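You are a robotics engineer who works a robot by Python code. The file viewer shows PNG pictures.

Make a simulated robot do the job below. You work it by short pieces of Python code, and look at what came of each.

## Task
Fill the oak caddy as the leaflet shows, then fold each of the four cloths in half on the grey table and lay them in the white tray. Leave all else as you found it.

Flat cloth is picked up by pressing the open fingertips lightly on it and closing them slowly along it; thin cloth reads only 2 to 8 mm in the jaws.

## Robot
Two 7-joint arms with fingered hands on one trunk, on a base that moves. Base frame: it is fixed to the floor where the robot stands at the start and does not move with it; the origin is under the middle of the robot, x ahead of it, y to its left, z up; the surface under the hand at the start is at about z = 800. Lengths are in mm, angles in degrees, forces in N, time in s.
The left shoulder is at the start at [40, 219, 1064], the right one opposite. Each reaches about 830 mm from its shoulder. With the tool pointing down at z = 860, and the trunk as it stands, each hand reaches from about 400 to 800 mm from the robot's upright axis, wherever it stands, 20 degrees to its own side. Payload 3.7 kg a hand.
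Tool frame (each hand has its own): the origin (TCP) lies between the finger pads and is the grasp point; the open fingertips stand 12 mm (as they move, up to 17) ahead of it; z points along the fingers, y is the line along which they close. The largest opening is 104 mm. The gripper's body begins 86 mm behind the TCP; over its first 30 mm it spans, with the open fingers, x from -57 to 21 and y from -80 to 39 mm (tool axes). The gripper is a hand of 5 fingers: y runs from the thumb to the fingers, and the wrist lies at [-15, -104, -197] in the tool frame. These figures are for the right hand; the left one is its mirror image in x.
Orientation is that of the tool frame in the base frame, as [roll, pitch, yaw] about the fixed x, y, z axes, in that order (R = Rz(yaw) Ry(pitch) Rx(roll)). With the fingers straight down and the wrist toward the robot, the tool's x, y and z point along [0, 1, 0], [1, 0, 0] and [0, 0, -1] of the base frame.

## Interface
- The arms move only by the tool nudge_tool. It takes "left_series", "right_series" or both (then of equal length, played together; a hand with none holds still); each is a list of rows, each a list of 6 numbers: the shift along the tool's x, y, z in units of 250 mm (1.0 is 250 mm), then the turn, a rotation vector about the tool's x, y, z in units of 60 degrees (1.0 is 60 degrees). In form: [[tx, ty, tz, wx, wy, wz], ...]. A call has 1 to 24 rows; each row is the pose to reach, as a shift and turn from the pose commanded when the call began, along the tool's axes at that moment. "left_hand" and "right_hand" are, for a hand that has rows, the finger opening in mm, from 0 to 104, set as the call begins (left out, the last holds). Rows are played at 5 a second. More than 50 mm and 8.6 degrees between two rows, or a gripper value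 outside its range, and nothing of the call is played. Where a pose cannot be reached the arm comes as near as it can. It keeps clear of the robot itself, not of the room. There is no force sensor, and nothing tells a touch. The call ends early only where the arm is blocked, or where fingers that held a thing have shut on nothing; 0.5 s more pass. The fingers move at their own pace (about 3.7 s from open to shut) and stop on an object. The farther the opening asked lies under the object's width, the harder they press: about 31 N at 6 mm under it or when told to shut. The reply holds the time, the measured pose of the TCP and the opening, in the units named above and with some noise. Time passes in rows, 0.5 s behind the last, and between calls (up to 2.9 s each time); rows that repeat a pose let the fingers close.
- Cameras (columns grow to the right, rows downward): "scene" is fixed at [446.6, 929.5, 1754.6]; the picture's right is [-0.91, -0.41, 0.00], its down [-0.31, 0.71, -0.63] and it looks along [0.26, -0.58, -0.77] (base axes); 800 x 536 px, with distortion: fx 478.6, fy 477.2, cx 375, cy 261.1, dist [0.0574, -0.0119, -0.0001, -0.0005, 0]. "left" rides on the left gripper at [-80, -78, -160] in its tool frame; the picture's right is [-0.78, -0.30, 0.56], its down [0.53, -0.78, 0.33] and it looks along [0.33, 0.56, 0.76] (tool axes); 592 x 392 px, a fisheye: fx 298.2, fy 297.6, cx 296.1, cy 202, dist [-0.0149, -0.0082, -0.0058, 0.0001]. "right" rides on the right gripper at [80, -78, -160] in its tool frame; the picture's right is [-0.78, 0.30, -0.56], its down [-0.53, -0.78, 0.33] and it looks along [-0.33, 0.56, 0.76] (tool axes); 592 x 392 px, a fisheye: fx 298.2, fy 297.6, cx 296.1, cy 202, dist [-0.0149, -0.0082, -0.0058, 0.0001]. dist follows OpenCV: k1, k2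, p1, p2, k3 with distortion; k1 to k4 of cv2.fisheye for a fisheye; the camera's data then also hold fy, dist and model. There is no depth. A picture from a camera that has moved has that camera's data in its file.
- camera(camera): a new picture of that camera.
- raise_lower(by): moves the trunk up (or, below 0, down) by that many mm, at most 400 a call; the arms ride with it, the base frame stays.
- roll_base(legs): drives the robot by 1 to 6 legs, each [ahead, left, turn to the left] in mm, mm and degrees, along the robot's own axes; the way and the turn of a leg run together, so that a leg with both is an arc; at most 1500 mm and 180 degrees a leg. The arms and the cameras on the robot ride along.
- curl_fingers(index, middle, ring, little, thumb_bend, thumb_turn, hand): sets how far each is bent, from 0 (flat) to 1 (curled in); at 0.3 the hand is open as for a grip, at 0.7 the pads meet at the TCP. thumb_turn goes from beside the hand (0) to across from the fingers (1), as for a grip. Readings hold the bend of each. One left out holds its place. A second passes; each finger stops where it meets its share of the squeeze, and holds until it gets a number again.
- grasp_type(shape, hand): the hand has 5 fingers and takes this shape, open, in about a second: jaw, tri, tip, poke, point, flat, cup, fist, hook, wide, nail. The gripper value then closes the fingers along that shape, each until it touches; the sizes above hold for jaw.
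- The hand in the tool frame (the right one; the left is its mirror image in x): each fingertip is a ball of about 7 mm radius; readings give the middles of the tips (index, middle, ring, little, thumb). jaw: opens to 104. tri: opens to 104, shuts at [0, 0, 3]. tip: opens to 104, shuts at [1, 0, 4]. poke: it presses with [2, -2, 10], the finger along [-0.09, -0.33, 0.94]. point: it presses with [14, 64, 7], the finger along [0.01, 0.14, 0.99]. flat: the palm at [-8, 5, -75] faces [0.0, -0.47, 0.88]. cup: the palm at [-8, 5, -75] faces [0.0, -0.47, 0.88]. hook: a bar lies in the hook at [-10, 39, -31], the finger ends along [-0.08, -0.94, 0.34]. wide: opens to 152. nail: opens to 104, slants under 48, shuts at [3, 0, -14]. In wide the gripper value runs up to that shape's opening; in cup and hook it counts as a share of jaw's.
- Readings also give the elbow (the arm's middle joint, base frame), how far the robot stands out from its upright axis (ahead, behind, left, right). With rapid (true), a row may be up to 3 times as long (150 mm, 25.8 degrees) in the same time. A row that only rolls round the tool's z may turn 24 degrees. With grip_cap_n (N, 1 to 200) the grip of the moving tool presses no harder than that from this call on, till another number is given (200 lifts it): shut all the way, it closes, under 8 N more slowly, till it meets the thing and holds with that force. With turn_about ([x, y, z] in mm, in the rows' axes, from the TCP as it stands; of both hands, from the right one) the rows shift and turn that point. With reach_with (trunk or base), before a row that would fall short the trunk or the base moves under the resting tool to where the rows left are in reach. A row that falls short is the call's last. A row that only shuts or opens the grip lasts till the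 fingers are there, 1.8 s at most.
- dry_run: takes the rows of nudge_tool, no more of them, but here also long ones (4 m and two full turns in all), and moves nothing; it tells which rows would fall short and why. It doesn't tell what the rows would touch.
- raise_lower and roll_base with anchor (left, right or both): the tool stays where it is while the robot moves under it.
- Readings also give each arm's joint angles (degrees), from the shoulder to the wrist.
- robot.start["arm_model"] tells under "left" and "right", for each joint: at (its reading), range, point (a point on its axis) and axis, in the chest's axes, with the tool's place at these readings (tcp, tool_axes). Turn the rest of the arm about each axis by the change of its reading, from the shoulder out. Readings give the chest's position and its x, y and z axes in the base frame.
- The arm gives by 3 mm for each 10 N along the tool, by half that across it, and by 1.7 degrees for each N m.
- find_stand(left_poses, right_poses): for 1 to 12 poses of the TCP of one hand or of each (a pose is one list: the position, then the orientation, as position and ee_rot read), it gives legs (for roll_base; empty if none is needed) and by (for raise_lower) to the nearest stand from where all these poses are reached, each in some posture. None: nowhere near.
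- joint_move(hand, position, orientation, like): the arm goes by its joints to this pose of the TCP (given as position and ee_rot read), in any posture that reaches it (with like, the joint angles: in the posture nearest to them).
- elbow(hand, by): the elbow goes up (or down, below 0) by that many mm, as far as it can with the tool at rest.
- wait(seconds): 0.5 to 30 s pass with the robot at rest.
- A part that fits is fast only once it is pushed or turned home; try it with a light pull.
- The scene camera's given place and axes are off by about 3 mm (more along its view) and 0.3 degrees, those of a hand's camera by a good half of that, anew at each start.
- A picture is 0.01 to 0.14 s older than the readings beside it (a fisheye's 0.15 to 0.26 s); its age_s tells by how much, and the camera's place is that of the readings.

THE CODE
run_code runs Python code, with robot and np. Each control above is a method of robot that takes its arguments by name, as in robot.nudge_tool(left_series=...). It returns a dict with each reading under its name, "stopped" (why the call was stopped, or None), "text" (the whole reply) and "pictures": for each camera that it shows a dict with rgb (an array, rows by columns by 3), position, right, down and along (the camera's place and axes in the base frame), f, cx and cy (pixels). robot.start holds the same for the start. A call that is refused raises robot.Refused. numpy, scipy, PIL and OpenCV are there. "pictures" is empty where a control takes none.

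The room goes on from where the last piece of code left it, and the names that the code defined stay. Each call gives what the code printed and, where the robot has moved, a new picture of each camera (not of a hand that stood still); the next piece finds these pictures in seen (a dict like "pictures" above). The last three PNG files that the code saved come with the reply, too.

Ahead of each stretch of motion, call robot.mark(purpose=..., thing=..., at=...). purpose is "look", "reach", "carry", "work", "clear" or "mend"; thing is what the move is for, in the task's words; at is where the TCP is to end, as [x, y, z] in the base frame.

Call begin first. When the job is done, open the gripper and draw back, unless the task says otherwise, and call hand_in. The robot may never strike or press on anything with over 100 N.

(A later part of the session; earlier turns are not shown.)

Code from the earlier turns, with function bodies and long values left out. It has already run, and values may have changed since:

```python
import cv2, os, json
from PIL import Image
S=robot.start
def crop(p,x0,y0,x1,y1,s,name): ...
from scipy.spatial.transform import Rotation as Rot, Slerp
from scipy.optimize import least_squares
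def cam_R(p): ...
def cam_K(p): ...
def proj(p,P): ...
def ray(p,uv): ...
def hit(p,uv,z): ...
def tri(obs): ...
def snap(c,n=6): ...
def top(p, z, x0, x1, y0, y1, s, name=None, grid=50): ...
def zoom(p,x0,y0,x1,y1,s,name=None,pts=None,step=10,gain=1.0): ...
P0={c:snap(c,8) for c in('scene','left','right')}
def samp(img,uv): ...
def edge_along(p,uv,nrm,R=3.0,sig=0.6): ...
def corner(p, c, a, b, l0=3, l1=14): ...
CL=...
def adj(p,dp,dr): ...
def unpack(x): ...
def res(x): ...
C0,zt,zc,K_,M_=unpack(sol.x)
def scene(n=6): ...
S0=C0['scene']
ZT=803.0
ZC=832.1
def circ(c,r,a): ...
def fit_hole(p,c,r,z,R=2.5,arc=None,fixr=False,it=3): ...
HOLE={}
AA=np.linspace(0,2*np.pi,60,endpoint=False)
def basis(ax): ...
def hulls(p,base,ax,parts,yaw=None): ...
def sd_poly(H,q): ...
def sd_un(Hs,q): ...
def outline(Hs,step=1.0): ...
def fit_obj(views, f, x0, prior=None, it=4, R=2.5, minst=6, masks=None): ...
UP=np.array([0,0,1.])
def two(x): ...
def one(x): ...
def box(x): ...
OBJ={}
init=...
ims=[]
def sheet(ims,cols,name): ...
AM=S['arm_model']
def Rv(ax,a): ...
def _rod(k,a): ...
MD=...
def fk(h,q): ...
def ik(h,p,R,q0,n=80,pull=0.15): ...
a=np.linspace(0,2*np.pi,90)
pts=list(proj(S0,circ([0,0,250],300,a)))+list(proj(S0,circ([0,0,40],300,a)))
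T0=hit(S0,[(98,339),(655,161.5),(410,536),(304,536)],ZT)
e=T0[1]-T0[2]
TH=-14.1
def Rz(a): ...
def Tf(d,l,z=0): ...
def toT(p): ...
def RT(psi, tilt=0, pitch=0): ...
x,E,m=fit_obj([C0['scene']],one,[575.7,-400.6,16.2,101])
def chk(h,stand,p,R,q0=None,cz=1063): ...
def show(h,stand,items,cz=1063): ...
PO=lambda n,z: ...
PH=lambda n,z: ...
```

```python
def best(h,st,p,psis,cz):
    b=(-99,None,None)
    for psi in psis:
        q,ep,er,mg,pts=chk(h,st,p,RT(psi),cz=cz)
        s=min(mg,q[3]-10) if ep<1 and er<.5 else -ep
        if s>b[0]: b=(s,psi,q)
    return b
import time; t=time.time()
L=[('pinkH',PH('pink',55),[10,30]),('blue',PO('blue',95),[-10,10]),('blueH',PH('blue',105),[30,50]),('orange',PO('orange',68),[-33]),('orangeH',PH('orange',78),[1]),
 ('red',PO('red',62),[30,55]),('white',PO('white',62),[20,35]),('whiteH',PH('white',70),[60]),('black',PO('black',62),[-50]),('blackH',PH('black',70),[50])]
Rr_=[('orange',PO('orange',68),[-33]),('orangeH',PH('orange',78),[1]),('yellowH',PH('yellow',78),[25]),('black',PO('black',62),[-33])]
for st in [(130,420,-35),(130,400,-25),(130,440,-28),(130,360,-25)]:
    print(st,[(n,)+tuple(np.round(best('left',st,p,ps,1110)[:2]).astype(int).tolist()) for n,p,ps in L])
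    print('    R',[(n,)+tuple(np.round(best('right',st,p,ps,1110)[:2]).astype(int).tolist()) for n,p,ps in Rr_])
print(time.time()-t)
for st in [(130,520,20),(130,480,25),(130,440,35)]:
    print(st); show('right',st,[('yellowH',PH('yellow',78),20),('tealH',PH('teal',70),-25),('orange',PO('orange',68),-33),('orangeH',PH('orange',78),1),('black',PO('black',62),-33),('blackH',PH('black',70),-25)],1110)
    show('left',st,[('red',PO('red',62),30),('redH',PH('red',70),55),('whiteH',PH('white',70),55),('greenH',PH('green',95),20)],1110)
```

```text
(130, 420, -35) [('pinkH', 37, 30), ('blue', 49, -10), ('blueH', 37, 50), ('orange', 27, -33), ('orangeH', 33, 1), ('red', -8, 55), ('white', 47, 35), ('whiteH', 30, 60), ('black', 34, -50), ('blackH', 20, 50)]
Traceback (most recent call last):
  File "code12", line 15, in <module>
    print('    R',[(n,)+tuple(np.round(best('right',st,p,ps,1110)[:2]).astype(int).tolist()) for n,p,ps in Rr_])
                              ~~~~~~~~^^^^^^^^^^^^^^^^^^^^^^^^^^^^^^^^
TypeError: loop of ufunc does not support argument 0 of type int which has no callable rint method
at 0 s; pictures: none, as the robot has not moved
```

```python
def best(h,st,p,psis,cz):
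    b=(-999,0,None)
    for psi in psis:
        q,ep,er,mg,pts=chk(h,st,p,RT(psi),cz=cz)
        s=min(mg,q[3]-10) if ep<1 and er<.5 else -ep
        if s>b[0]: b=(int(s),psi,q)
    return b
L[5]=('red',PO('red',62),[0,15,30,45])
for st in [(130,420,-35),(130,400,-25),(130,440,-28),(130,360,-25),(130,380,-30)]:
    print(st,[(n,)+best('left',st,p,ps,1110)[:2] for n,p,ps in L])
    print('    R',[(n,)+best('right',st,p,ps,1110)[:2] for n,p,ps in Rr_])
for st in [(130,520,20),(130,480,25),(130,440,35)]:
    print(st); show('right',st,[('yellowH',PH('yellow',78),20),('tealH',PH('teal',70),-25),('orange',PO('orange',68),-33),('orangeH',PH('orange',78),1),('black',PO('black',62),-33),('blackH',PH('black',70),-25)],1110)
    show('left',st,[('red',PO('red',62),30),('redH',PH('red',70),55),('whiteH',PH('white',70),55),('greenH',PH('green',95),20)],1110)
```

```text
(130, 420, -35) [('pinkH', 36, 30), ('blue', 48, -10), ('blueH', 36, 50), ('orange', 26, -33), ('orangeH', 33, 1), ('red', -17, 45), ('white', 46, 35), ('whiteH', 30, 60), ('black', 33, -50), ('blackH', 19, 50)]
    R [('orange', 28, -33), ('orangeH', -484, 1), ('yellowH', -526, 25), ('black', 19, -33)]
(130, 400, -25) [('pinkH', 51, 30), ('blue', 36, 10), ('blueH', 48, 30), ('orange', 30, -33), ('orangeH', 40, 1), ('red', 6, 45), ('white', 33, 35), ('whiteH', 39, 60), ('black', 39, -50), ('blackH', 16, 50)]
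    R [('orange', 28, -33), ('orangeH', -459, 1), ('yellowH', -499, 25), ('black', 29, -33)]
(130, 440, -28) [('pinkH', 47, 30), ('blue', 40, 10), ('blueH', 43, 30), ('orange', 30, -33), ('orangeH', 36, 1), ('red', 3, 45), ('white', 43, 35), ('whiteH', 36, 60), ('black', 43, -50), ('blackH', 12, 50)]
    R [('orange', 30, -33), ('orangeH', -435, 1), ('yellowH', -470, 25), ('black', 31, -33)]
(130, 360, -25) [('pinkH', 50, 30), ('blue', 36, 10), ('blueH', 48, 30), ('orange', 24, -33), ('orangeH', 42, 1), ('red', 5, 45), ('white', 22, 35), ('whiteH', 43, 60), ('black', 33, -50), ('blackH', 21, 50)]
    R [('orange', 27, -33), ('orangeH', -513, 1), ('yellowH', -554, 25), ('black', 22, -33)]
(130, 380, -30) [('pinkH', 42, 30), ('blue', 44, 10), ('blueH', 43, 50), ('orange', 23, -33), ('orangeH', 38, 1), ('red', 0, 45), ('white', 34, 35), ('whiteH', 36, 60), ('black', 31, -50), ('blackH', 22, 50)]
    R [('orange', 27, -33), ('orangeH', -514, 1), ('yellowH', -547, 25), ('black', 20, -33)]
(130, 520, 20)
  yellowH    20 err 0 0 mg 36 [ 86.  14. -88.  64.  56. -66.  57.] elb [ 554.  378. 1087.]
  tealH      -25 err 0 0 mg 15 [ 89.  -7. -99.  50.  59. -92. 104.] elb [ 515.  488. 1104.]
  orange     -33 err 0 0 mg 0 [ 76. 104. -90. 143.  44. -84.  98.] elb [ 298.   14. 1123.]
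  orangeH    1 err 0 0 mg 38 [ 88.  19. -93.  72.  53. -76.  78.] elb [ 558.  349. 1099.]
  black      -33 err 0 0 mg 12 [ 79.  93. -90. 131.  46. -84.  97.] elb [ 355.   29. 1109.]
  blackH     -25 err 0 0 mg 22 [  93.    7. -104.   72.   63.  -92.  111.] elb [ 547.  414. 1125.]
  red        30 err 0 0 mg 20 [ 74.  55. -81. 123.  44. -84.  79.] elb [ 186. 1037. 1059.]
  redH       55 err 0 0 mg 25 [ 84.  10. -88.  65.  47. -89.  91.] elb [ 375.  879. 1079.]
  whiteH     55 err 0 0 mg 29 [ 82.  17. -83.  64.  45. -85.  83.] elb [ 355.  912. 1071.]
  greenH     20 err 0 0 mg 25 [ 83.   3. -78.  50.  50. -69.  50.] elb [ 390.  844. 1078.]
(130, 480, 25)
  yellowH    20 err 0 0 mg 37 [ 86.  15. -89.  62.  55. -67.  59.] elb [ 566.  374. 1088.]
  tealH      -25 err 0 0 mg 13 [ 88.  -9. -97.  43.  58. -92. 103.] elb [ 511.  488. 1099.]
  orange     -33 err 29 5 mg 0 [ 74. 104. -89. 143.  44. -89. 106.] elb [ 340.  -10. 1126.]
  orangeH    1 err 0 0 mg 36 [ 88.  20. -93.  71.  53. -78.  80.] elb [ 572.  345. 1100.]
  black      -33 err 0 0 mg 8 [ 78.  94. -91. 135.  46. -89. 103.] elb [ 391.    8. 1110.]
  blackH     -25 err 0 0 mg 21 [  93.    7. -104.   68.   64.  -93.  112.] elb [ 554.  412. 1124.]
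  red        30 err 0 0 mg 27 [ 73.  52. -78. 116.  45. -79.  70.] elb [ 153.  996. 1053.]
  redH       55 err 0 0 mg 28 [ 83.   6. -84.  56.  45. -84.  82.] elb [ 354.  837. 1073.]
  whiteH     55 err 0 0 mg 33 [ 81.  11. -80.  53.  43. -80.  74.] elb [ 339.  862. 1068.]
  greenH     20 err 0 0 mg 19 [ 84.  -3. -77.  38.  53. -64.  40.] elb [ 374.  793. 1083.]
(130, 440, 35)
  yellowH    20 err 0 0 mg 44 [ 86.  23. -89.  67.  54. -70.  65.] elb [ 594.  364. 1090.]
  tealH      -25 err 0 0 mg 20 [  89.   -1. -100.   46.   61.  -94.  107.] elb [ 534.  483. 1105.]
  orange     -33 err 74 12 mg 0 [ 70. 114. -89. 143.  43. -90. 115.] elb [ 372.  -22. 1150.]
  orangeH    1 err 0 0 mg 34 [ 89.  29. -95.  75.  53. -80.  86.] elb [ 601.  337. 1104.]
  black      -33 err 0 0 mg 2 [ 74. 103. -89. 141.  46. -91. 111.] elb [ 426.   -4. 1124.]
  blackH     -25 err 0 0 mg 20 [  95.   14. -106.   71.   66.  -94.  117.] elb [ 578.  411. 1130.]
  red        30 err 0 0 mg 41 [ 74.  41. -77. 102.  48. -73.  58.] elb [ 125.  939. 1045.]
  redH       55 err 0 0 mg 10 [ 83. -12. -81.  31.  44. -73.  68.] elb [ 334.  748. 1077.]
  whiteH     55 err 0 0 mg 7 [ 85. -15. -75.  10.  44. -63.  53.] elb [ 341.  729. 1088.]
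  greenH     20 err 34 2 mg 6 [ 86. -16. -81.  18.  63. -55.  26.] elb [ 343.  724. 1092.]
at 0 s; pictures: none, as the robot has not moved
```

```python
ps=[robot.camera(camera='right')['pictures']['right'] for i in range(12)]
print(np.round(np.std([p['position'] for p in ps],0),3).tolist(),np.round(np.degrees(np.std([p['along'] for p in ps],0)),3).tolist())
print(np.mean([p['position'] for p in ps],0),S['pictures']['right']['position'])
def Re(e): return Rot.from_euler('xyz',e,degrees=True).as_matrix()
MOUNT={}
for h in('left','right'):
    p=S['pictures'][h]; R=Re(S[h+'_ee_rot']); t=np.array(S[h+'_position'])
    print(h,R.T@(p['position']-t),np.round(cam_R(p)@R,3).tolist())
    p=P0[h]; print(h,R.T@(p['position']-t),np.round(cam_R(p)@R,3).tolist())
print(open('now.json').read()[:600])
```

```text
[0.0, 0.0, 0.0] [0.0, 0.0, 0.0]
[ 340.4   -4.2 1234.1] [ 340.4   -4.2 1234.1]
left [ -80.   -77.7 -159.7] [[-0.776, -0.296, 0.557], [0.535, -0.776, 0.334], [0.333, 0.557, 0.761]]
left [ -80.   -77.7 -159.7] [[-0.776, -0.296, 0.557], [0.535, -0.776, 0.334], [0.333, 0.557, 0.761]]
right [  79.4  -77.5 -159.7] [[-0.777, 0.294, -0.557], [-0.534, -0.777, 0.334], [-0.335, 0.557, 0.76]]
right [  79.4  -77.5 -159.7] [[-0.777, 0.294, -0.557], [-0.534, -0.777, 0.334], [-0.335, 0.557, 0.76]]
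{"scene": "pics/001_scene", "right": "pics/001_right", "left": "pics/001_left"}
at 0 s; pictures: none, as the robot has not moved
```

```python
def ball(p,c,r=7,n=36):
    e1,e2,ax=basis(c-p['position']); a=np.linspace(0,2*np.pi,n,endpoint=False)
    return proj(p,c+r*(np.cos(a)[:,None]*e1+np.sin(a)[:,None]*e2))
def tipsW(st,h): return np.array(st[h+'_position'])+np.array(st[h+'_fingertips'])@Re(st[h+'_ee_rot']).T
ims=[]
for h in('left','right'):
    T=tipsW(S,h)
    for p,s,w in((P0[h],8,25),(S0,8,25)):
        pts=np.concatenate([ball(p,t) for t in T])
        for k in(0,4):
            u,v=proj(p,T[k])[0]; ims.append(zoom(p,u-w,v-w,u+w,v+w,s,pts=pts,step=0,gain=1.6))
sheet(ims,4,'a.png')
zoom(S0,520,0,680,165,7,'b.png',gain=1.5)
```

```text
at 0 s; pictures: a.png, b.png
```

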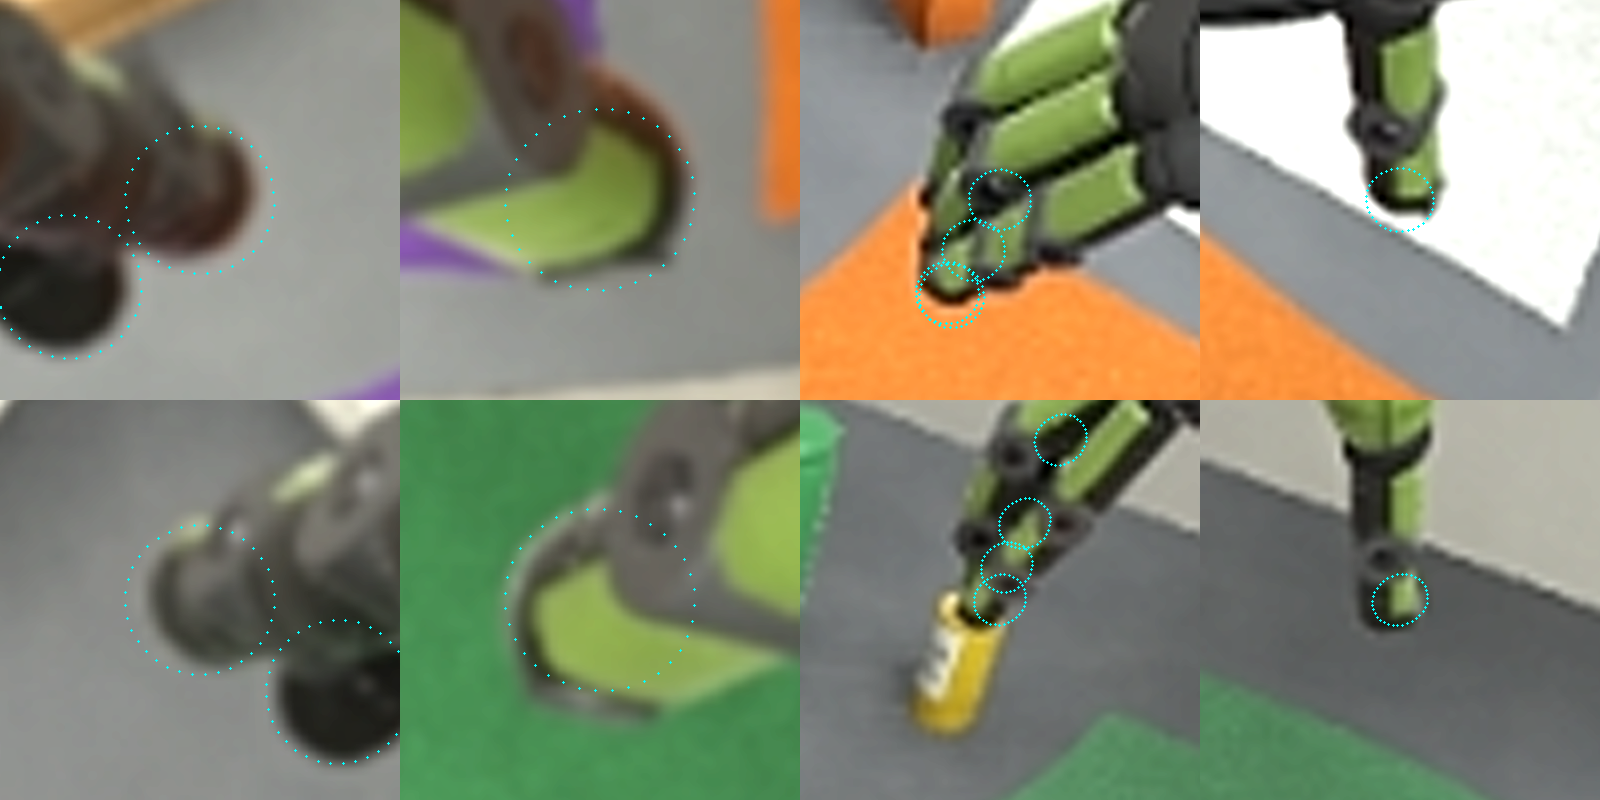

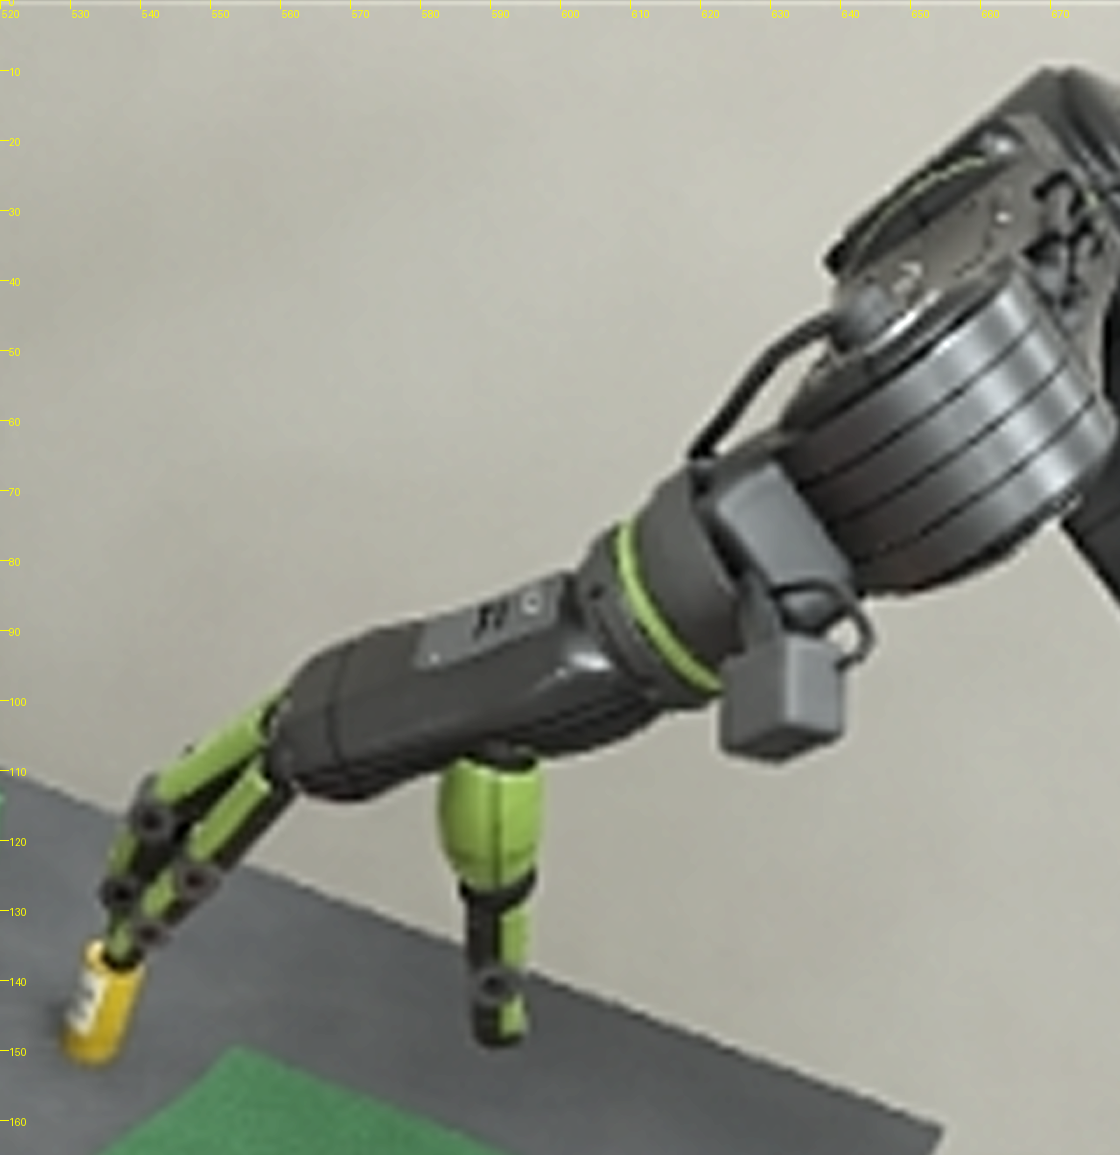

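```python
ST=dict(S)
CMD={}
def upd(r):
    for k,v in r.items():
        if k not in('pictures','text'): ST[k]=v
    return r
def pose(h): return np.array(ST[h+'_position'],float),Re(ST[h+'_ee_rot'])
def cur(h):
    return CMD[h] if h in CMD else pose(h)
def densify(p0,R0,wps,rnd=40):
    P=[np.array(p0,float)]+[np.array(w[0],float) for w in wps]; Rs=[R0]+[w[1] for w in wps]
    rel=[Rot.from_matrix(Rs[i].T@Rs[i+1]).as_rotvec() for i in range(len(wps))]
    Ls=[np.linalg.norm(P[i+1]-P[i]) for i in range(len(wps))]
    def at(u):
        i=min(int(u),len(wps)-1); f=u-i
        return P[i]+f*(P[i+1]-P[i]),Rs[i]@Rot.from_rotvec(rel[i]*f).as_matrix()
    out=[]; u0=0
    for i in range(1,len(wps)+1):
        if i<len(wps):
            rr=wps[i-1][2] if len(wps[i-1])>2 else rnd
            a=min(.5,rr/max(Ls[i-1],1e-6)); b=min(.5,rr/max(Ls[i],1e-6))
        else: a=b=0
        out+=[at(u) for u in np.linspace(u0,i-a,30)]
        if a>0:
            A,B,C=at(i-a),(P[i],Rs[i]),at(i+b); ra=Rot.from_matrix(B[1].T@A[1]).as_rotvec(); rc=Rot.from_matrix(B[1].T@C[1]).as_rotvec()
            for t in np.linspace(0,1,20):
                out.append(((1-t)**2*A[0]+2*t*(1-t)*B[0]+t*t*C[0],B[1]@Rot.from_rotvec((1-t)**2*ra+t*t*rc).as_matrix()))
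        u0=i+b
    return out
def plan(h,wps,v=44,w=7.8,n=None,rnd=40,start=None,ease=True):
    p0,R0=cur(h) if start is None else start; D=densify(p0,R0,wps,rnd)
    Pp=np.array([d[0] for d in D]); Rr=Rot.from_matrix(np.array([d[1] for d in D]))
    c=np.maximum(np.linalg.norm(np.diff(Pp,axis=0),axis=1)/v,np.degrees((Rr[:-1].inv()*Rr[1:]).magnitude())/w)+1e-7
    s=np.r_[0,np.cumsum(c)]; tot=s[-1]
    def prof(n):
        k=np.arange(n)+.5; return np.minimum(1,np.minimum(k/1.2+.05,(n-k)/1.8+.02)) if ease else np.ones(n)
    if n is None:
        n=1
        while prof(n).sum()<tot-1e-3: n+=1
    t=np.cumsum(prof(n)); t=np.clip(t/t[-1]*tot,0,tot)
    sl=Slerp(s,Rr)(t).as_matrix()
    return [(np.array([np.interp(x,s,Pp[:,k]) for k in range(3)]),R) for x,R in zip(t,sl)]
def rows(start,poses):
    p0,R0=start
    return [list(map(float,np.r_[R0.T@(p-p0)/250,np.degrees(Rot.from_matrix(R0.T@R).as_rotvec())/60])) for p,R in poses]
def rep(hs=('left','right')):
    for h in hs:
        p,R=pose(h); y=Rz(-TH)@R[:,1]
        print(h,'T',toT(p),'W',p,'psi %.1f lean %.1f'%(np.degrees(np.arctan2(y[1],y[0])),np.degrees(np.arccos(-R[2,2]))),'grip',ST[h+'_grip_width'],'q',np.round(ST[h+'_joint angles']).astype(int).tolist())
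def play(plans,grip={},quiet=False,**kw):
    n=max(len(v) for v in plans.values()); plans={h:v+[v[-1]]*(n-len(v)) for h,v in plans.items()}
    nch=(n+23)//24; sz=(n+nch-1)//nch
    for i in range(0,n,sz):
        a={h+'_series':rows(cur(h),v[i:i+sz]) for h,v in plans.items()}
        if i==0: a.update({h+'_hand':float(g) for h,g in grip.items()})
        r=upd(robot.nudge_tool(**a,**kw))
        for h,v in plans.items():
            CMD[h]=v[i:i+sz][-1]; p,R=pose(h); e=np.linalg.norm(p-CMD[h][0]); er=np.degrees(Rot.from_matrix(R.T@CMD[h][1]).magnitude())
            if e>2.5 or er>1.2: print('  !',h,'off by',p-CMD[h][0],'%.1f deg'%er)
        if r['stopped']:
            print('STOPPED',r['stopped']); print(r['text']); CMD.clear(); rep(plans); raise RuntimeError('stopped')
    if not quiet: print('t',ST['clock'],'rows',n); rep(plans)
    return r
def dry(plans):
    a={}
    for h,v in plans.items():
        idx=np.unique(np.linspace(0,len(v)-1,min(24,len(v))).round().astype(int)); a[h+'_series']=rows(cur(h),[v[i] for i in idx])
    print(robot.dry_run(**a)['text'])
def mark(purpose,thing,at): robot.mark(purpose=purpose,thing=thing,at=[float(round(x,1)) for x in at])
VX={'left':2.5,'right':-2.5}
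def tcp_for(h,c,R): return np.array(c,float)-R@np.array([VX[h],0,0])
R_=RT(-15); g=tcp_for('right',PO('yellow',45),R_)
pl=plan('right',[(g+[0,0,150],R_,90),(g+[0,0,75],R_)])
print(len(pl)); dry({'right':pl})
```

```text
11
every row is in reach
right fingertips at the last pose, as now bent (base frame): [[546.0, -418.0, 920.0], [538.0, -433.0, 919.0], [530.0, -448.0, 923.0], [521.0, -460.0, 942.0], [441.0, -366.0, 921.0]]
at 0 s; pictures: scene
```

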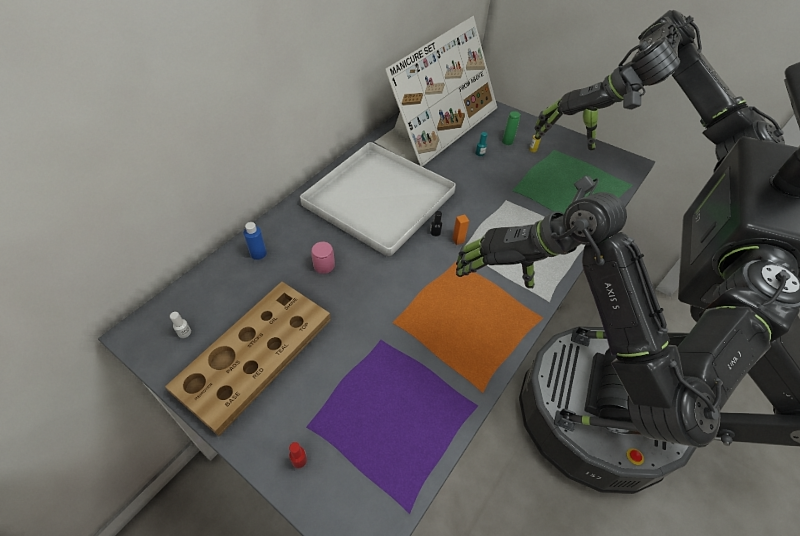

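```python
print('wall foot',[toT(hit(S0,uv,0)) for uv in [(660,293),(672,298),(660,287)]])
for uv in [(491,10),(487,60)]:
    r=toT(ray(S0,uv)[0]); c=toT(S0['position']); print('corner',c+r*(1050-c[0])/r[0])
q,ep,er,mg,pts=ik('right',pl[-1][0]-[0,0,1063],pl[-1][1],MD['right']['at']); print(q,toT(pts[3]+[0,0,1063]))
zoom(S0,600,150,720,330,5,'a.png',gain=1.4)
```

```text
wall foot [array([ -15.3, -747.1,    0. ]), array([ -63.9, -751.4,    0. ]), array([  -4.8, -780.5,    0. ])]
corner [1050.  -795.2  911. ]
corner [1050.  -848.   689.8]
[ 97.3  72.4 -87.9 109.5  61.3 -82.6  66.4] [ 273.8 -463.9 1078.5]
at 0 s; pictures: a.png
```

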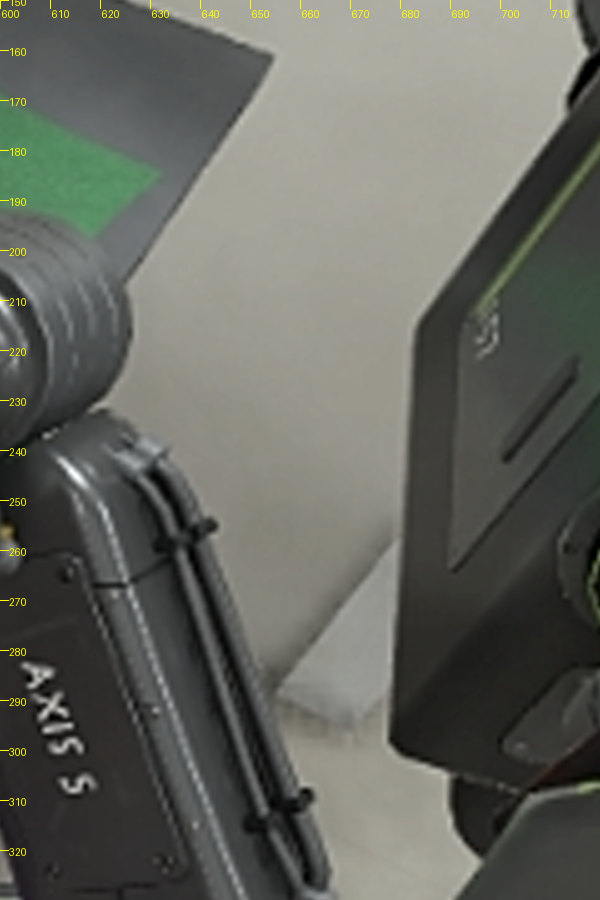

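```python
mark('reach','yellow oil bottle',g)
r=play({'right':pl},{'right':48})
print(ST['right_fingertips'],ST['right_bend'],ST['chest position'])
H=snap('right',4); Sx=scene(4)
u,v=proj(H,PO('yellow',45))[0]
zoom(H,u-90,v-90,u+90,v+90,5,'a.png',pts=outline(hulls(H,*two(OBJ['yellow'])),2)[0])
zoom(Sx,470,40,630,170,6,'b.png',gain=1.4)
```

```text
t 2.7 rows 11
right T [ 574.6 -262.9  922.1] W [ 493.2 -395.   922.1] psi -15.1 lean 0.1 grip 47.7 q [101, 73, -92, 110, 62, -81, 67]
[[6.6, 30.9, 3.7], [-10.7, 30.2, 4.0], [-27.0, 31.7, 0.1], [-42.1, 33.2, -12.1], [0.4, -32.6, 2.7]] [0.52, 0.52, 0.51, 0.52, 0.5, 1.0] [0.9, 0.1, 1063.6]
at 3 s; pictures: scene, right, a.png, b.png
```

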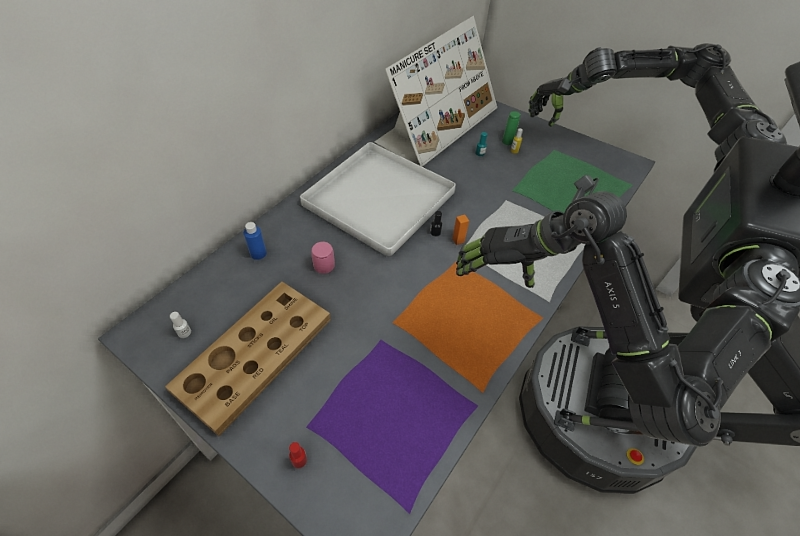

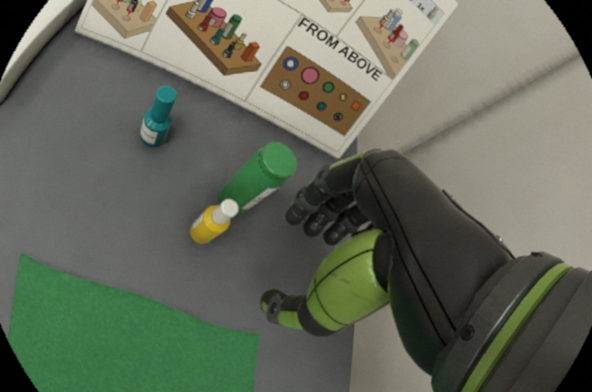

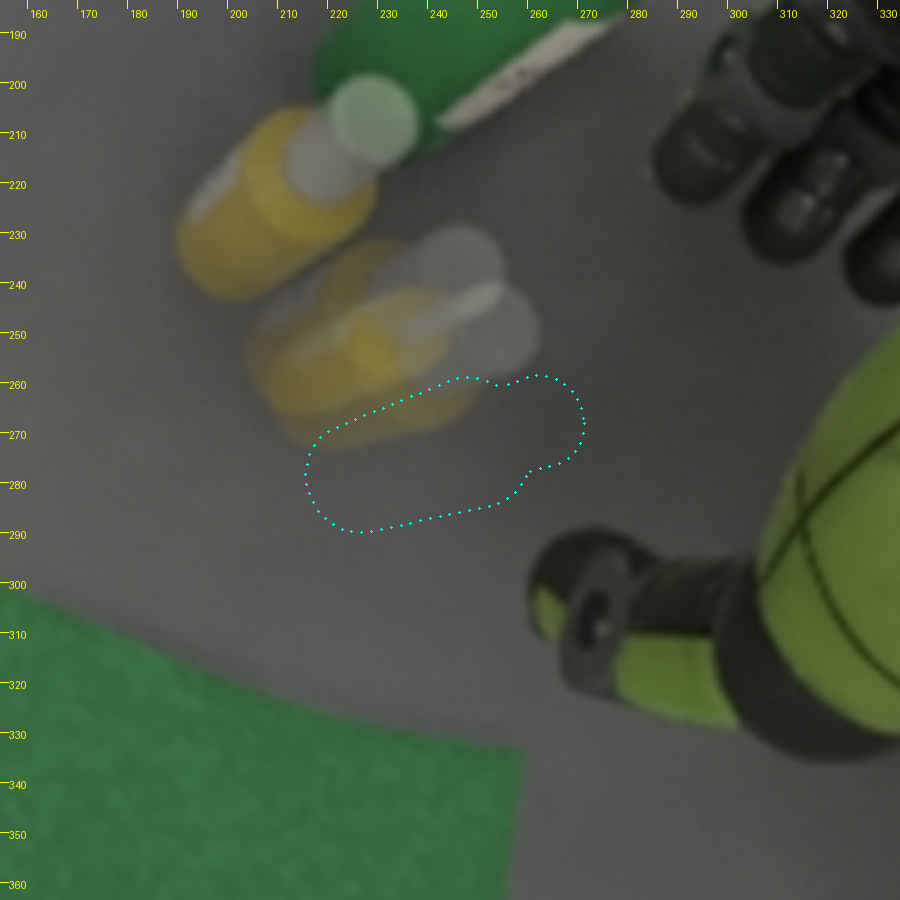

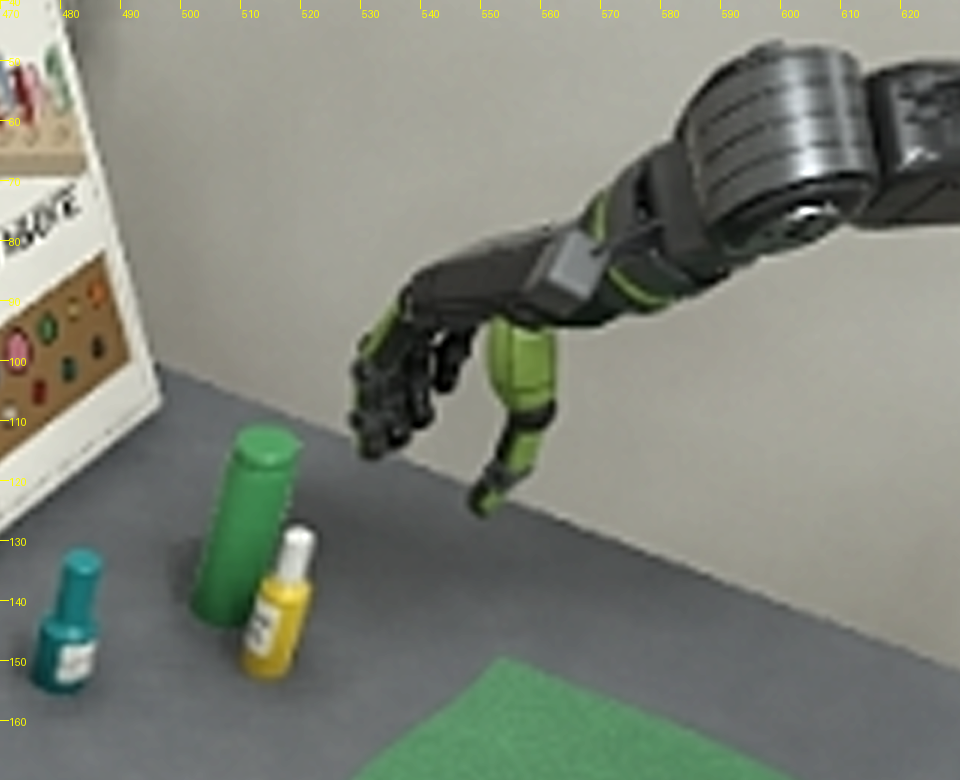

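```python
H1=snap('right',1); H=snap('right',4); Sx=scene(4)
print('change',np.abs(H1['rgb'].astype(int)-H['rgb'])[180:260,180:260].mean())
d=np.abs(cv2.GaussianBlur(Sx['rgb'],(3,3),0).astype(int)-cv2.GaussianBlur(S0['rgb'],(3,3),0)).max(2)
Image.fromarray(np.clip(d*4,0,255).astype(np.uint8)).save('c.png')
print(tri([(Sx,(519.7,129.5)),(H,(229,207.5))]), hit(Sx,(514.5,150),ZT))
zoom(H,120,60,340,280,4.5,'a.png')
zoom(H,150,0,420,150,5,'b.png',step=0,gain=1.15)
```

```text
change 4.90578125
(array([ 544.9, -377. ,  870.6]), [array([0.5, 0.5]), array([ 0.8, -2.4])]) [ 544.1 -367.6  803. ]
at 3 s; pictures: c.png, a.png, b.png
```

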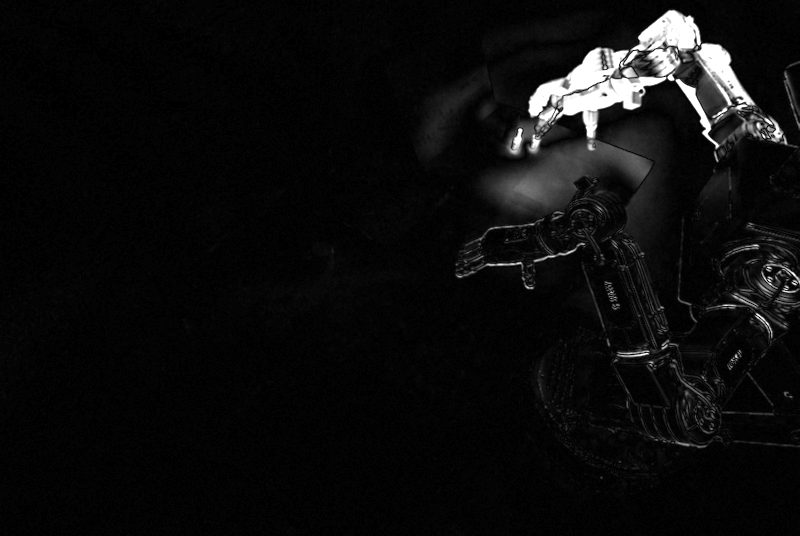

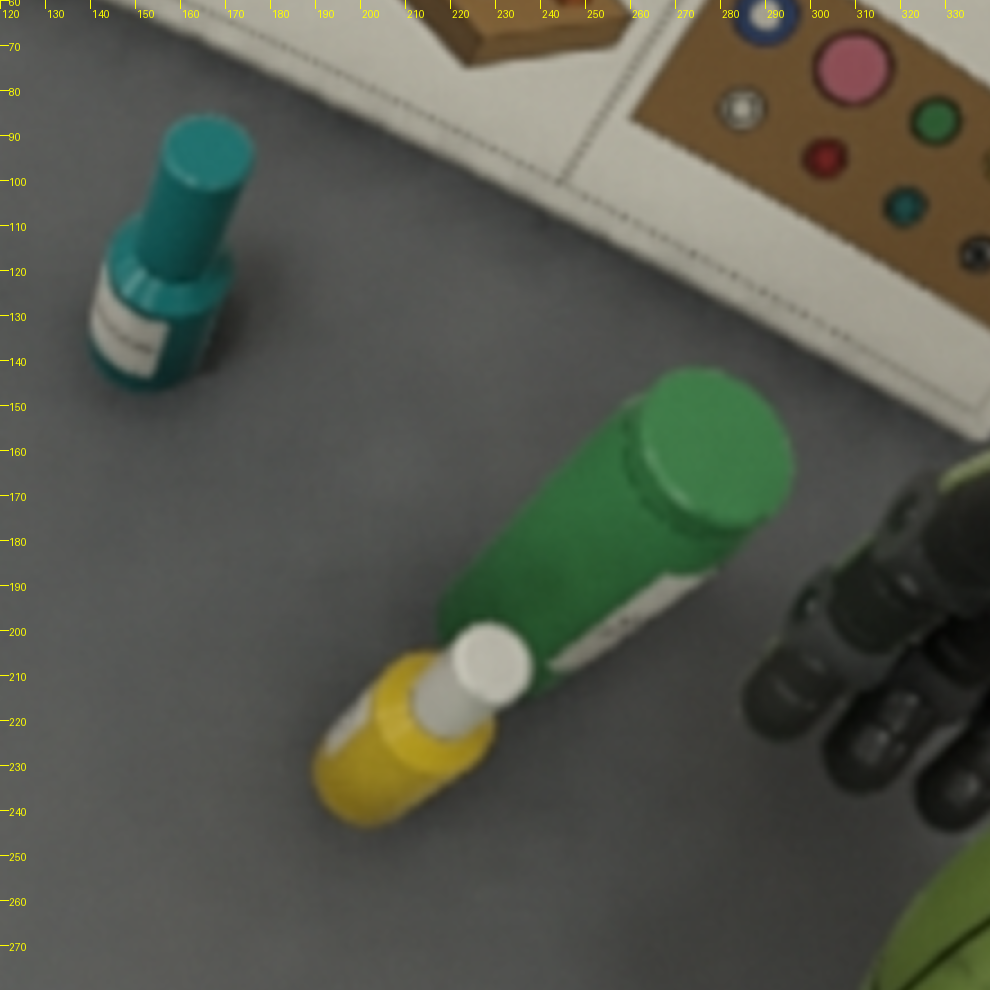

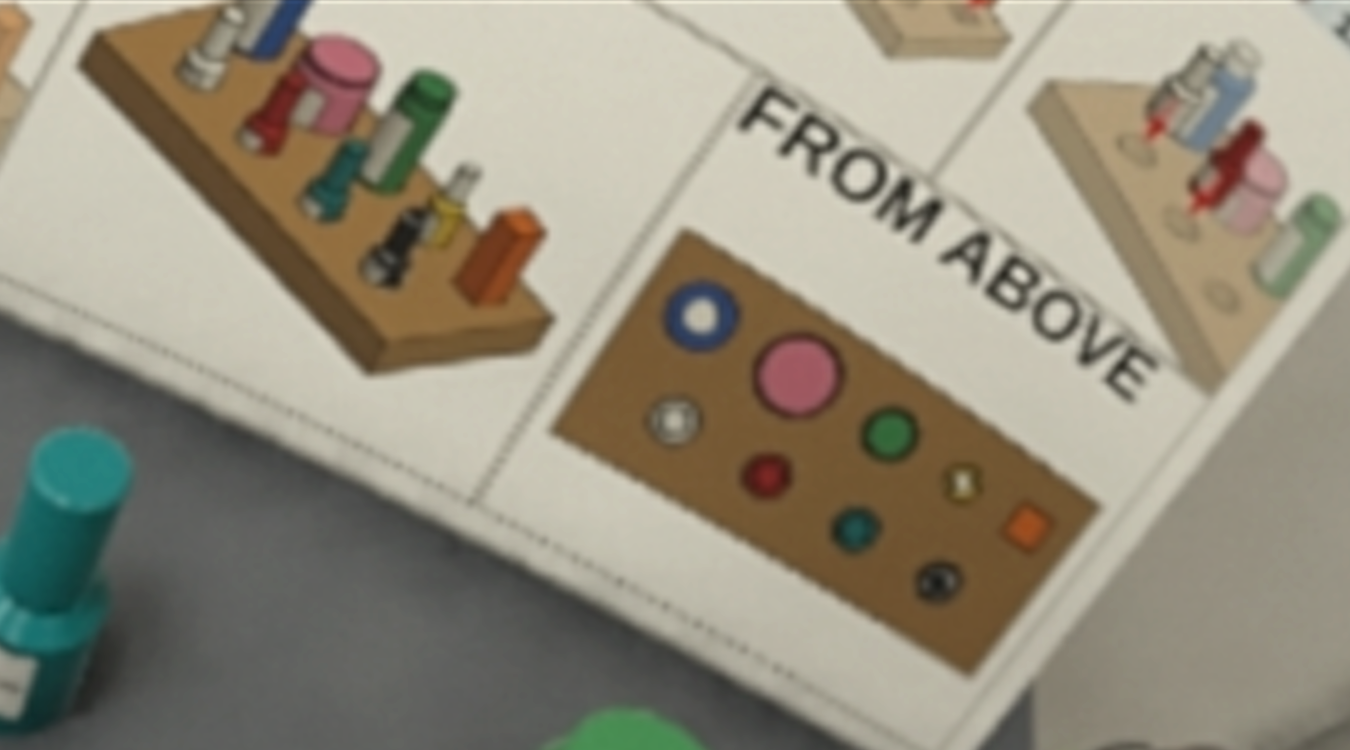

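```python
def cmask(rgb,n):
    hsv=cv2.cvtColor(cv2.GaussianBlur(rgb,(3,3),0),cv2.COLOR_RGB2HSV).astype(int); h,s,v=hsv[...,0],hsv[...,1],hsv[...,2]
    return {'purple':(h>122)&(h<150)&(s>70),'orange':(h>5)&(h<18)&(s>150),'green':(h>55)&(h<80)&(s>70),'white':(s<40)&(v>125)}[n]
def cloth_edges(p,n,quad,z=None):
    z=ZT+0.5 if z is None else z
    m=cmask(p['rgb'],n).astype(np.uint8); Q=np.array([[x,y,z] for x,y in quad]); c=Q.mean(0)
    big=np.zeros_like(m); cv2.fillPoly(big,[proj(p,c+(Q-c)*1.15).round().astype(np.int32)],1); m&=big
    cs=max(cv2.findContours(m,cv2.RETR_EXTERNAL,cv2.CHAIN_APPROX_NONE)[0],key=len)[:,0,:].astype(float)
    from scipy.ndimage import gaussian_filter1d as g1
    sm=g1(cs,2,axis=0,mode='wrap'); t=np.roll(sm,-2,0)-np.roll(sm,2,0); t/=np.linalg.norm(t,axis=1)[:,None]+1e-9; nn=np.c_[t[:,1],-t[:,0]]
    nn*=np.sign(((sm-sm.mean(0))*nn).sum())
    e,st,o=edge_along(p,sm,nn,R=2)
    W=hit(p,e,z); out=samp(p['rgb'].astype(float),e+3*nn)
    ok=(np.ptp(out,axis=1)<16)&(out.mean(1)>62)&(out.mean(1)<125)&(abs(sd_poly(Q[:,:2],W[:,:2]))<14)&(np.min(np.linalg.norm(W[:,None]-Q[None],axis=2),1)>12)
    N=hit(p,e+nn*.1,z)-W; Tn=hit(p,e+t*.1,z)-W; Tn/=np.linalg.norm(Tn,axis=1)[:,None]
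    return W[ok],Tn[ok]
LM={n:cloth_edges(Sx,n,CL[n]) for n in CL}
def hole_lm(n,z=None):
    z=ZC if z is None else z
    if n=='orange':
        c=np.r_[HOLE[n][0],z]; W=[];T=[]
        for k in range(4):
            R=Rz(-13.2+90*k)
            for s in np.linspace(-9,9,8): W.append(c+R@[13.6,s,0]); T.append(R@[0,1.,0])
        return np.array(W),np.array(T)
    a=np.linspace(0,2*np.pi,40,endpoint=False); return circ([*HOLE[n][0],z],HOLE[n][1],a),np.c_[-np.sin(a),np.cos(a),0*a]
for n in HOLE: LM['h_'+n]=hole_lm(n)
MODEL={'pink':one,'green':one,'orange':box,'blue':two,'white':two,'red':two,'black':two,'teal':two,'yellow':two}
def handmask(p):
    # pixels covered by the hand in its own camera (rough), from the told fingertips
    h=p.get('hand'); m=np.zeros(p['rgb'].shape[:2],np.uint8)
    poly=np.array([(352,160),(375,143),(405,148),(470,195),(520,250),(592,260),(592,392),(425,392),(392,330),(380,305),(325,342),(300,330),(298,290),(330,245)],float)
    if h=='left': poly[:,0]=592-poly[:,0]
    cv2.fillPoly(m,[poly.astype(np.int32)],1)
    T=p['tips']; t0,R=p['tool']; sx=1 if h=='right' else -1
    roots=[(8,28,-80),(-12,28,-80),(-30,26,-82),(-46,22,-85),(0,-45,-55)]
    for k in range(5):
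        a=R.T@(T[k]-t0); b=np.array(roots[k],float)*[sx,1,1]; mid=(a+b)/2+[0,10 if k<4 else -6,6]
        for s in np.linspace(0,1,14):
            q=(1-s)**2*a+2*s*(1-s)*mid+s*s*b; cv2.fillPoly(m,[ball(p,t0+R@q,8.5+(3*s if k<4 else 5*s)).round().astype(np.int32)],1)
    yy,xx=np.mgrid[:392,:592]; m[np.hypot(xx-296,yy-202)>300]=1; m[:3]=1;m[-3:]=1;m[:,:3]=1;m[:,-3:]=1
    return m
def hsnap(h,n=4):
    p=snap(h,n); p['hand']=h; p['tips']=tipsW(ST,h); p['tool']=pose(h); p['mask']=handmask(p); return p
def free(p,q):
    q=np.round(q).astype(int); ok=(q[:,0]>=0)&(q[:,1]>=0)&(q[:,0]<p['rgb'].shape[1])&(q[:,1]<p['rgb'].shape[0])
    if 'mask' in p: ok[ok]=p['mask'][q[ok,1],q[ok,0]]==0
    return ok
def localize(p,lms,objs=(),x0=None,sp=4.,sr=0.3,occl=(),R0=5,name=None):
    x=np.zeros(6) if x0 is None else np.array(x0,float)
    W=np.concatenate([LM[n][0] for n in lms]) if lms else np.zeros((0,3)); T=np.concatenate([LM[n][1] for n in lms]) if lms else np.zeros((0,3))
    for k in range(5):
        c=adj(p,x[:3],x[3:]); Rr=R0 if k<2 else (2.5 if k<4 else 1.5)
        uv=proj(c,W); t=proj(c,W+T*.2)-uv; t/=np.linalg.norm(t,axis=1)[:,None]; nn=np.c_[t[:,1],-t[:,0]]
        ok=free(p,uv)&((W-c['position'])@c['along']>0)
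        for o in occl: ok&=sd_un(hulls(c,*o),uv)>3
        e,st,_=edge_along(p,uv[ok],nn[ok],R=Rr); good=st>8; Wk,ek,nk=W[ok][good],e[good],nn[ok][good]
        E=[]
        for n in objs:
            q,m=outline(hulls(c,*MODEL[n](OBJ[n])),1.5); o=free(p,q); e,st,_=edge_along(p,q[o],m[o],R=Rr); E.append(e[st>6])
        wl=np.sqrt(min(1,120/max(len(Wk),1)))
        def rr(x):
            c=adj(p,x[:3],x[3:]); r=[wl*((proj(c,Wk)-ek)*nk).sum(1)/0.6] if len(Wk) else []
            for n,e in zip(objs,E): r.append(0.6*sd_un(hulls(c,*MODEL[n](OBJ[n])),e)/0.6)
            return np.concatenate(r+[np.repeat(x[:3]/sp/2,4),np.repeat(x[3:]/sr/2,4)])
        s=least_squares(rr,x,loss='cauchy',f_scale=.8,max_nfev=20); x=s.x
    c=adj(p,x[:3],x[3:]); t0=p['tool'][0]
    dtcp=c['position']+Rot.from_rotvec(np.radians(x[3:])).as_matrix()@(t0-p['position'])-t0
    print('loc',np.round(x,2).tolist(),'n',len(Wk),'med %.2f px'%(np.median(abs(((proj(c,Wk)-ek)*nk).sum(1))) if len(Wk) else 0),'tcp true-told',dtcp)
    if name:
        pts=list(proj(c,Wk))+[q for n in objs for q in outline(hulls(c,*MODEL[n](OBJ[n])),2)[0]]
        d=dict(c); d['rgb']=(p['rgb']*(1-.35*p['mask'][...,None])).astype(np.uint8); zoom(d,0,0,592,392,2.4,name,pts=pts,step=50,gain=1.2)
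    return c,x,dtcp
H=hsnap('right')
Hc,x,dt=localize(H,['green','white'],['teal','green'],name='a.png',R0=7)
for n in('teal','green'):
    xx,E,m=fit_obj([Hc,Sx],MODEL[n],OBJ[n]); print(n,OBJ[n],xx,m)
xx,E,m=fit_obj([Hc,Sx],two,[544,-369,11,47,7,70]); print('yellow',xx,m); OBJ['yellow']=xx
```

```text
loc [9.4, -1.53, 0.59, 1.58, 1.76, -0.15] n 69 med 0.31 px tcp true-told [ 4.1  2.9 -3.1]
teal [ 639.9 -310.9   14.    32.3    8.8   71.9] [ 640.  -310.9   13.9   31.5    8.8   72.2] 0.19477975151190702
green [ 575.6 -400.7   16.2  100.1] [ 574.7 -400.1   16.9  100.6] 0.3288756326113805
yellow [ 540.6 -366.7   12.1   46.     6.9   78.5] 0.1392683212355016
at 3 s; pictures: a.png
```

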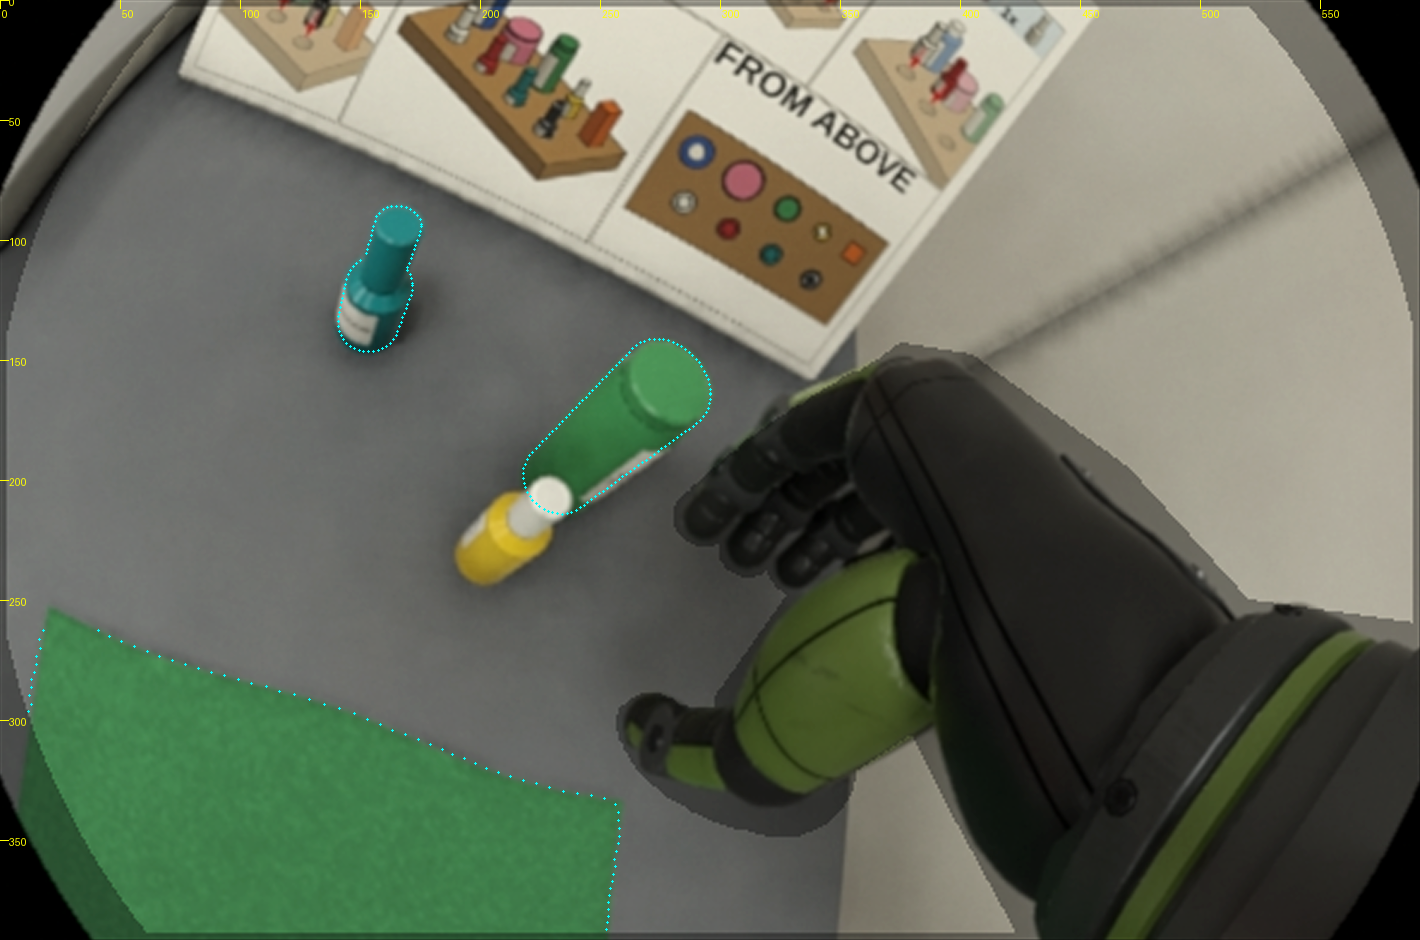

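```python
def rob(r,k=1.0): return np.sign(r)*k*np.sqrt(np.log1p((r/k)**2))
def joint(p,sc,lms,objs,x0=None,sp=3.5,sr=0.25,R0=5,name=None,occ={}):
    # hand camera offset + object parameters, seen by hand and scene cameras
    sizes=[len(OBJ[n]) for n in objs]; idx=np.r_[6,6+np.cumsum(sizes)].astype(int)
    x=np.r_[np.zeros(6) if x0 is None else x0,np.concatenate([OBJ[n] for n in objs])]; xo=x.copy()
    W=np.concatenate([LM[n][0] for n in lms]); T=np.concatenate([LM[n][1] for n in lms])
    for k in range(5):
        c=adj(p,x[:3],x[3:6]); Rr=R0 if k<2 else (2.5 if k<4 else 1.5)
        uv=proj(c,W); t=proj(c,W+T*.2)-uv; t/=np.linalg.norm(t,axis=1)[:,None]; nn=np.c_[t[:,1],-t[:,0]]
        ok=free(p,uv)&((W-c['position'])@c['along']>0)
        e,st,_=edge_along(p,uv[ok],nn[ok],R=Rr); good=st>8; Wk,ek,nk=W[ok][good],e[good],nn[ok][good]
        E=[]
        for i,n in enumerate(objs):
            Ei=[]
            for cam,Rs in((c,Rr),(sc,2)):
                q,m=outline(hulls(cam,*MODEL[n](x[idx[i]:idx[i+1]])),2 if cam is c else 1); o=free(cam,q)
                for j,n2 in enumerate(objs):
                    if j!=i: o&=sd_un(hulls(cam,*MODEL[n2](x[idx[j]:idx[j+1]])),q)>2
                e,st,_=edge_along(cam,q[o],m[o],R=Rs); Ei.append(e[st>6])
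            E.append(Ei)
        def rr(x):
            c=adj(p,x[:3],x[3:6]); r=[.35*rob(((proj(c,Wk)-ek)*nk).sum(1)/0.7)]
            for i,n in enumerate(objs):
                M=MODEL[n](x[idx[i]:idx[i+1]]); r+=[.35*rob(sd_un(hulls(c,*M),E[i][0])/0.5),.3*rob(sd_un(hulls(sc,*M),E[i][1])/0.3)]
            return np.concatenate(r+[x[:3]/sp,x[3:6]/sr,(x[6:]-xo[6:])/8])
        s=least_squares(rr,x,max_nfev=8); x=s.x
    c=adj(p,x[:3],x[3:6]); t0=p['tool'][0]
    dtcp=c['position']+Rot.from_rotvec(np.radians(x[3:6])).as_matrix()@(t0-p['position'])-t0
    print('loc',np.round(x[:6],2).tolist(),'tcp true-told',dtcp,'sd',np.sqrt(np.diag(np.linalg.inv(s.jac.T@s.jac)))[:3])
    out={n:x[idx[i]:idx[i+1]] for i,n in enumerate(objs)}
    for n in out: print(' ',n,out[n])
    if name:
        pts=list(proj(c,Wk))+[q for n in objs for q in outline(hulls(c,*MODEL[n](out[n])),2)[0]]
        a=np.array([q for n in objs for q in outline(hulls(c,*MODEL[n](out[n])),2)[0]]); lo=a.min(0)-25; hi=a.max(0)+25
        zoom(p,lo[0],lo[1],hi[0],hi[1],min(8,1000/max(hi-lo)),name,pts=pts,step=20,gain=1.2)
    return c,x[:6],dtcp,out
MODEL['green']=two; OBJ['green']=np.array([575.6,-400.7,16.5,95,15.5,100.5])
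Hc,x,dt,out=joint(H,Sx,['green'],['teal','green','yellow'],x0=[9.4,-1.5,.6,1.58,1.76,-.15],name='a.png',R0=3)
```

```text
loc [0.8, 4.39, -2.92, 0.16, 0.03, -0.02] tcp true-told [ 0.7  4.8 -3.2] sd [1.1 1.1 1. ]
  teal [ 639.9 -310.3   14.3   32.4    8.9   72.1]
  green [ 575.  -401.6   17.1   89.6   15.6  100.5]
  yellow [ 539.8 -366.9   12.1   45.3    1.3   77.2]
at 3 s; pictures: a.png
```

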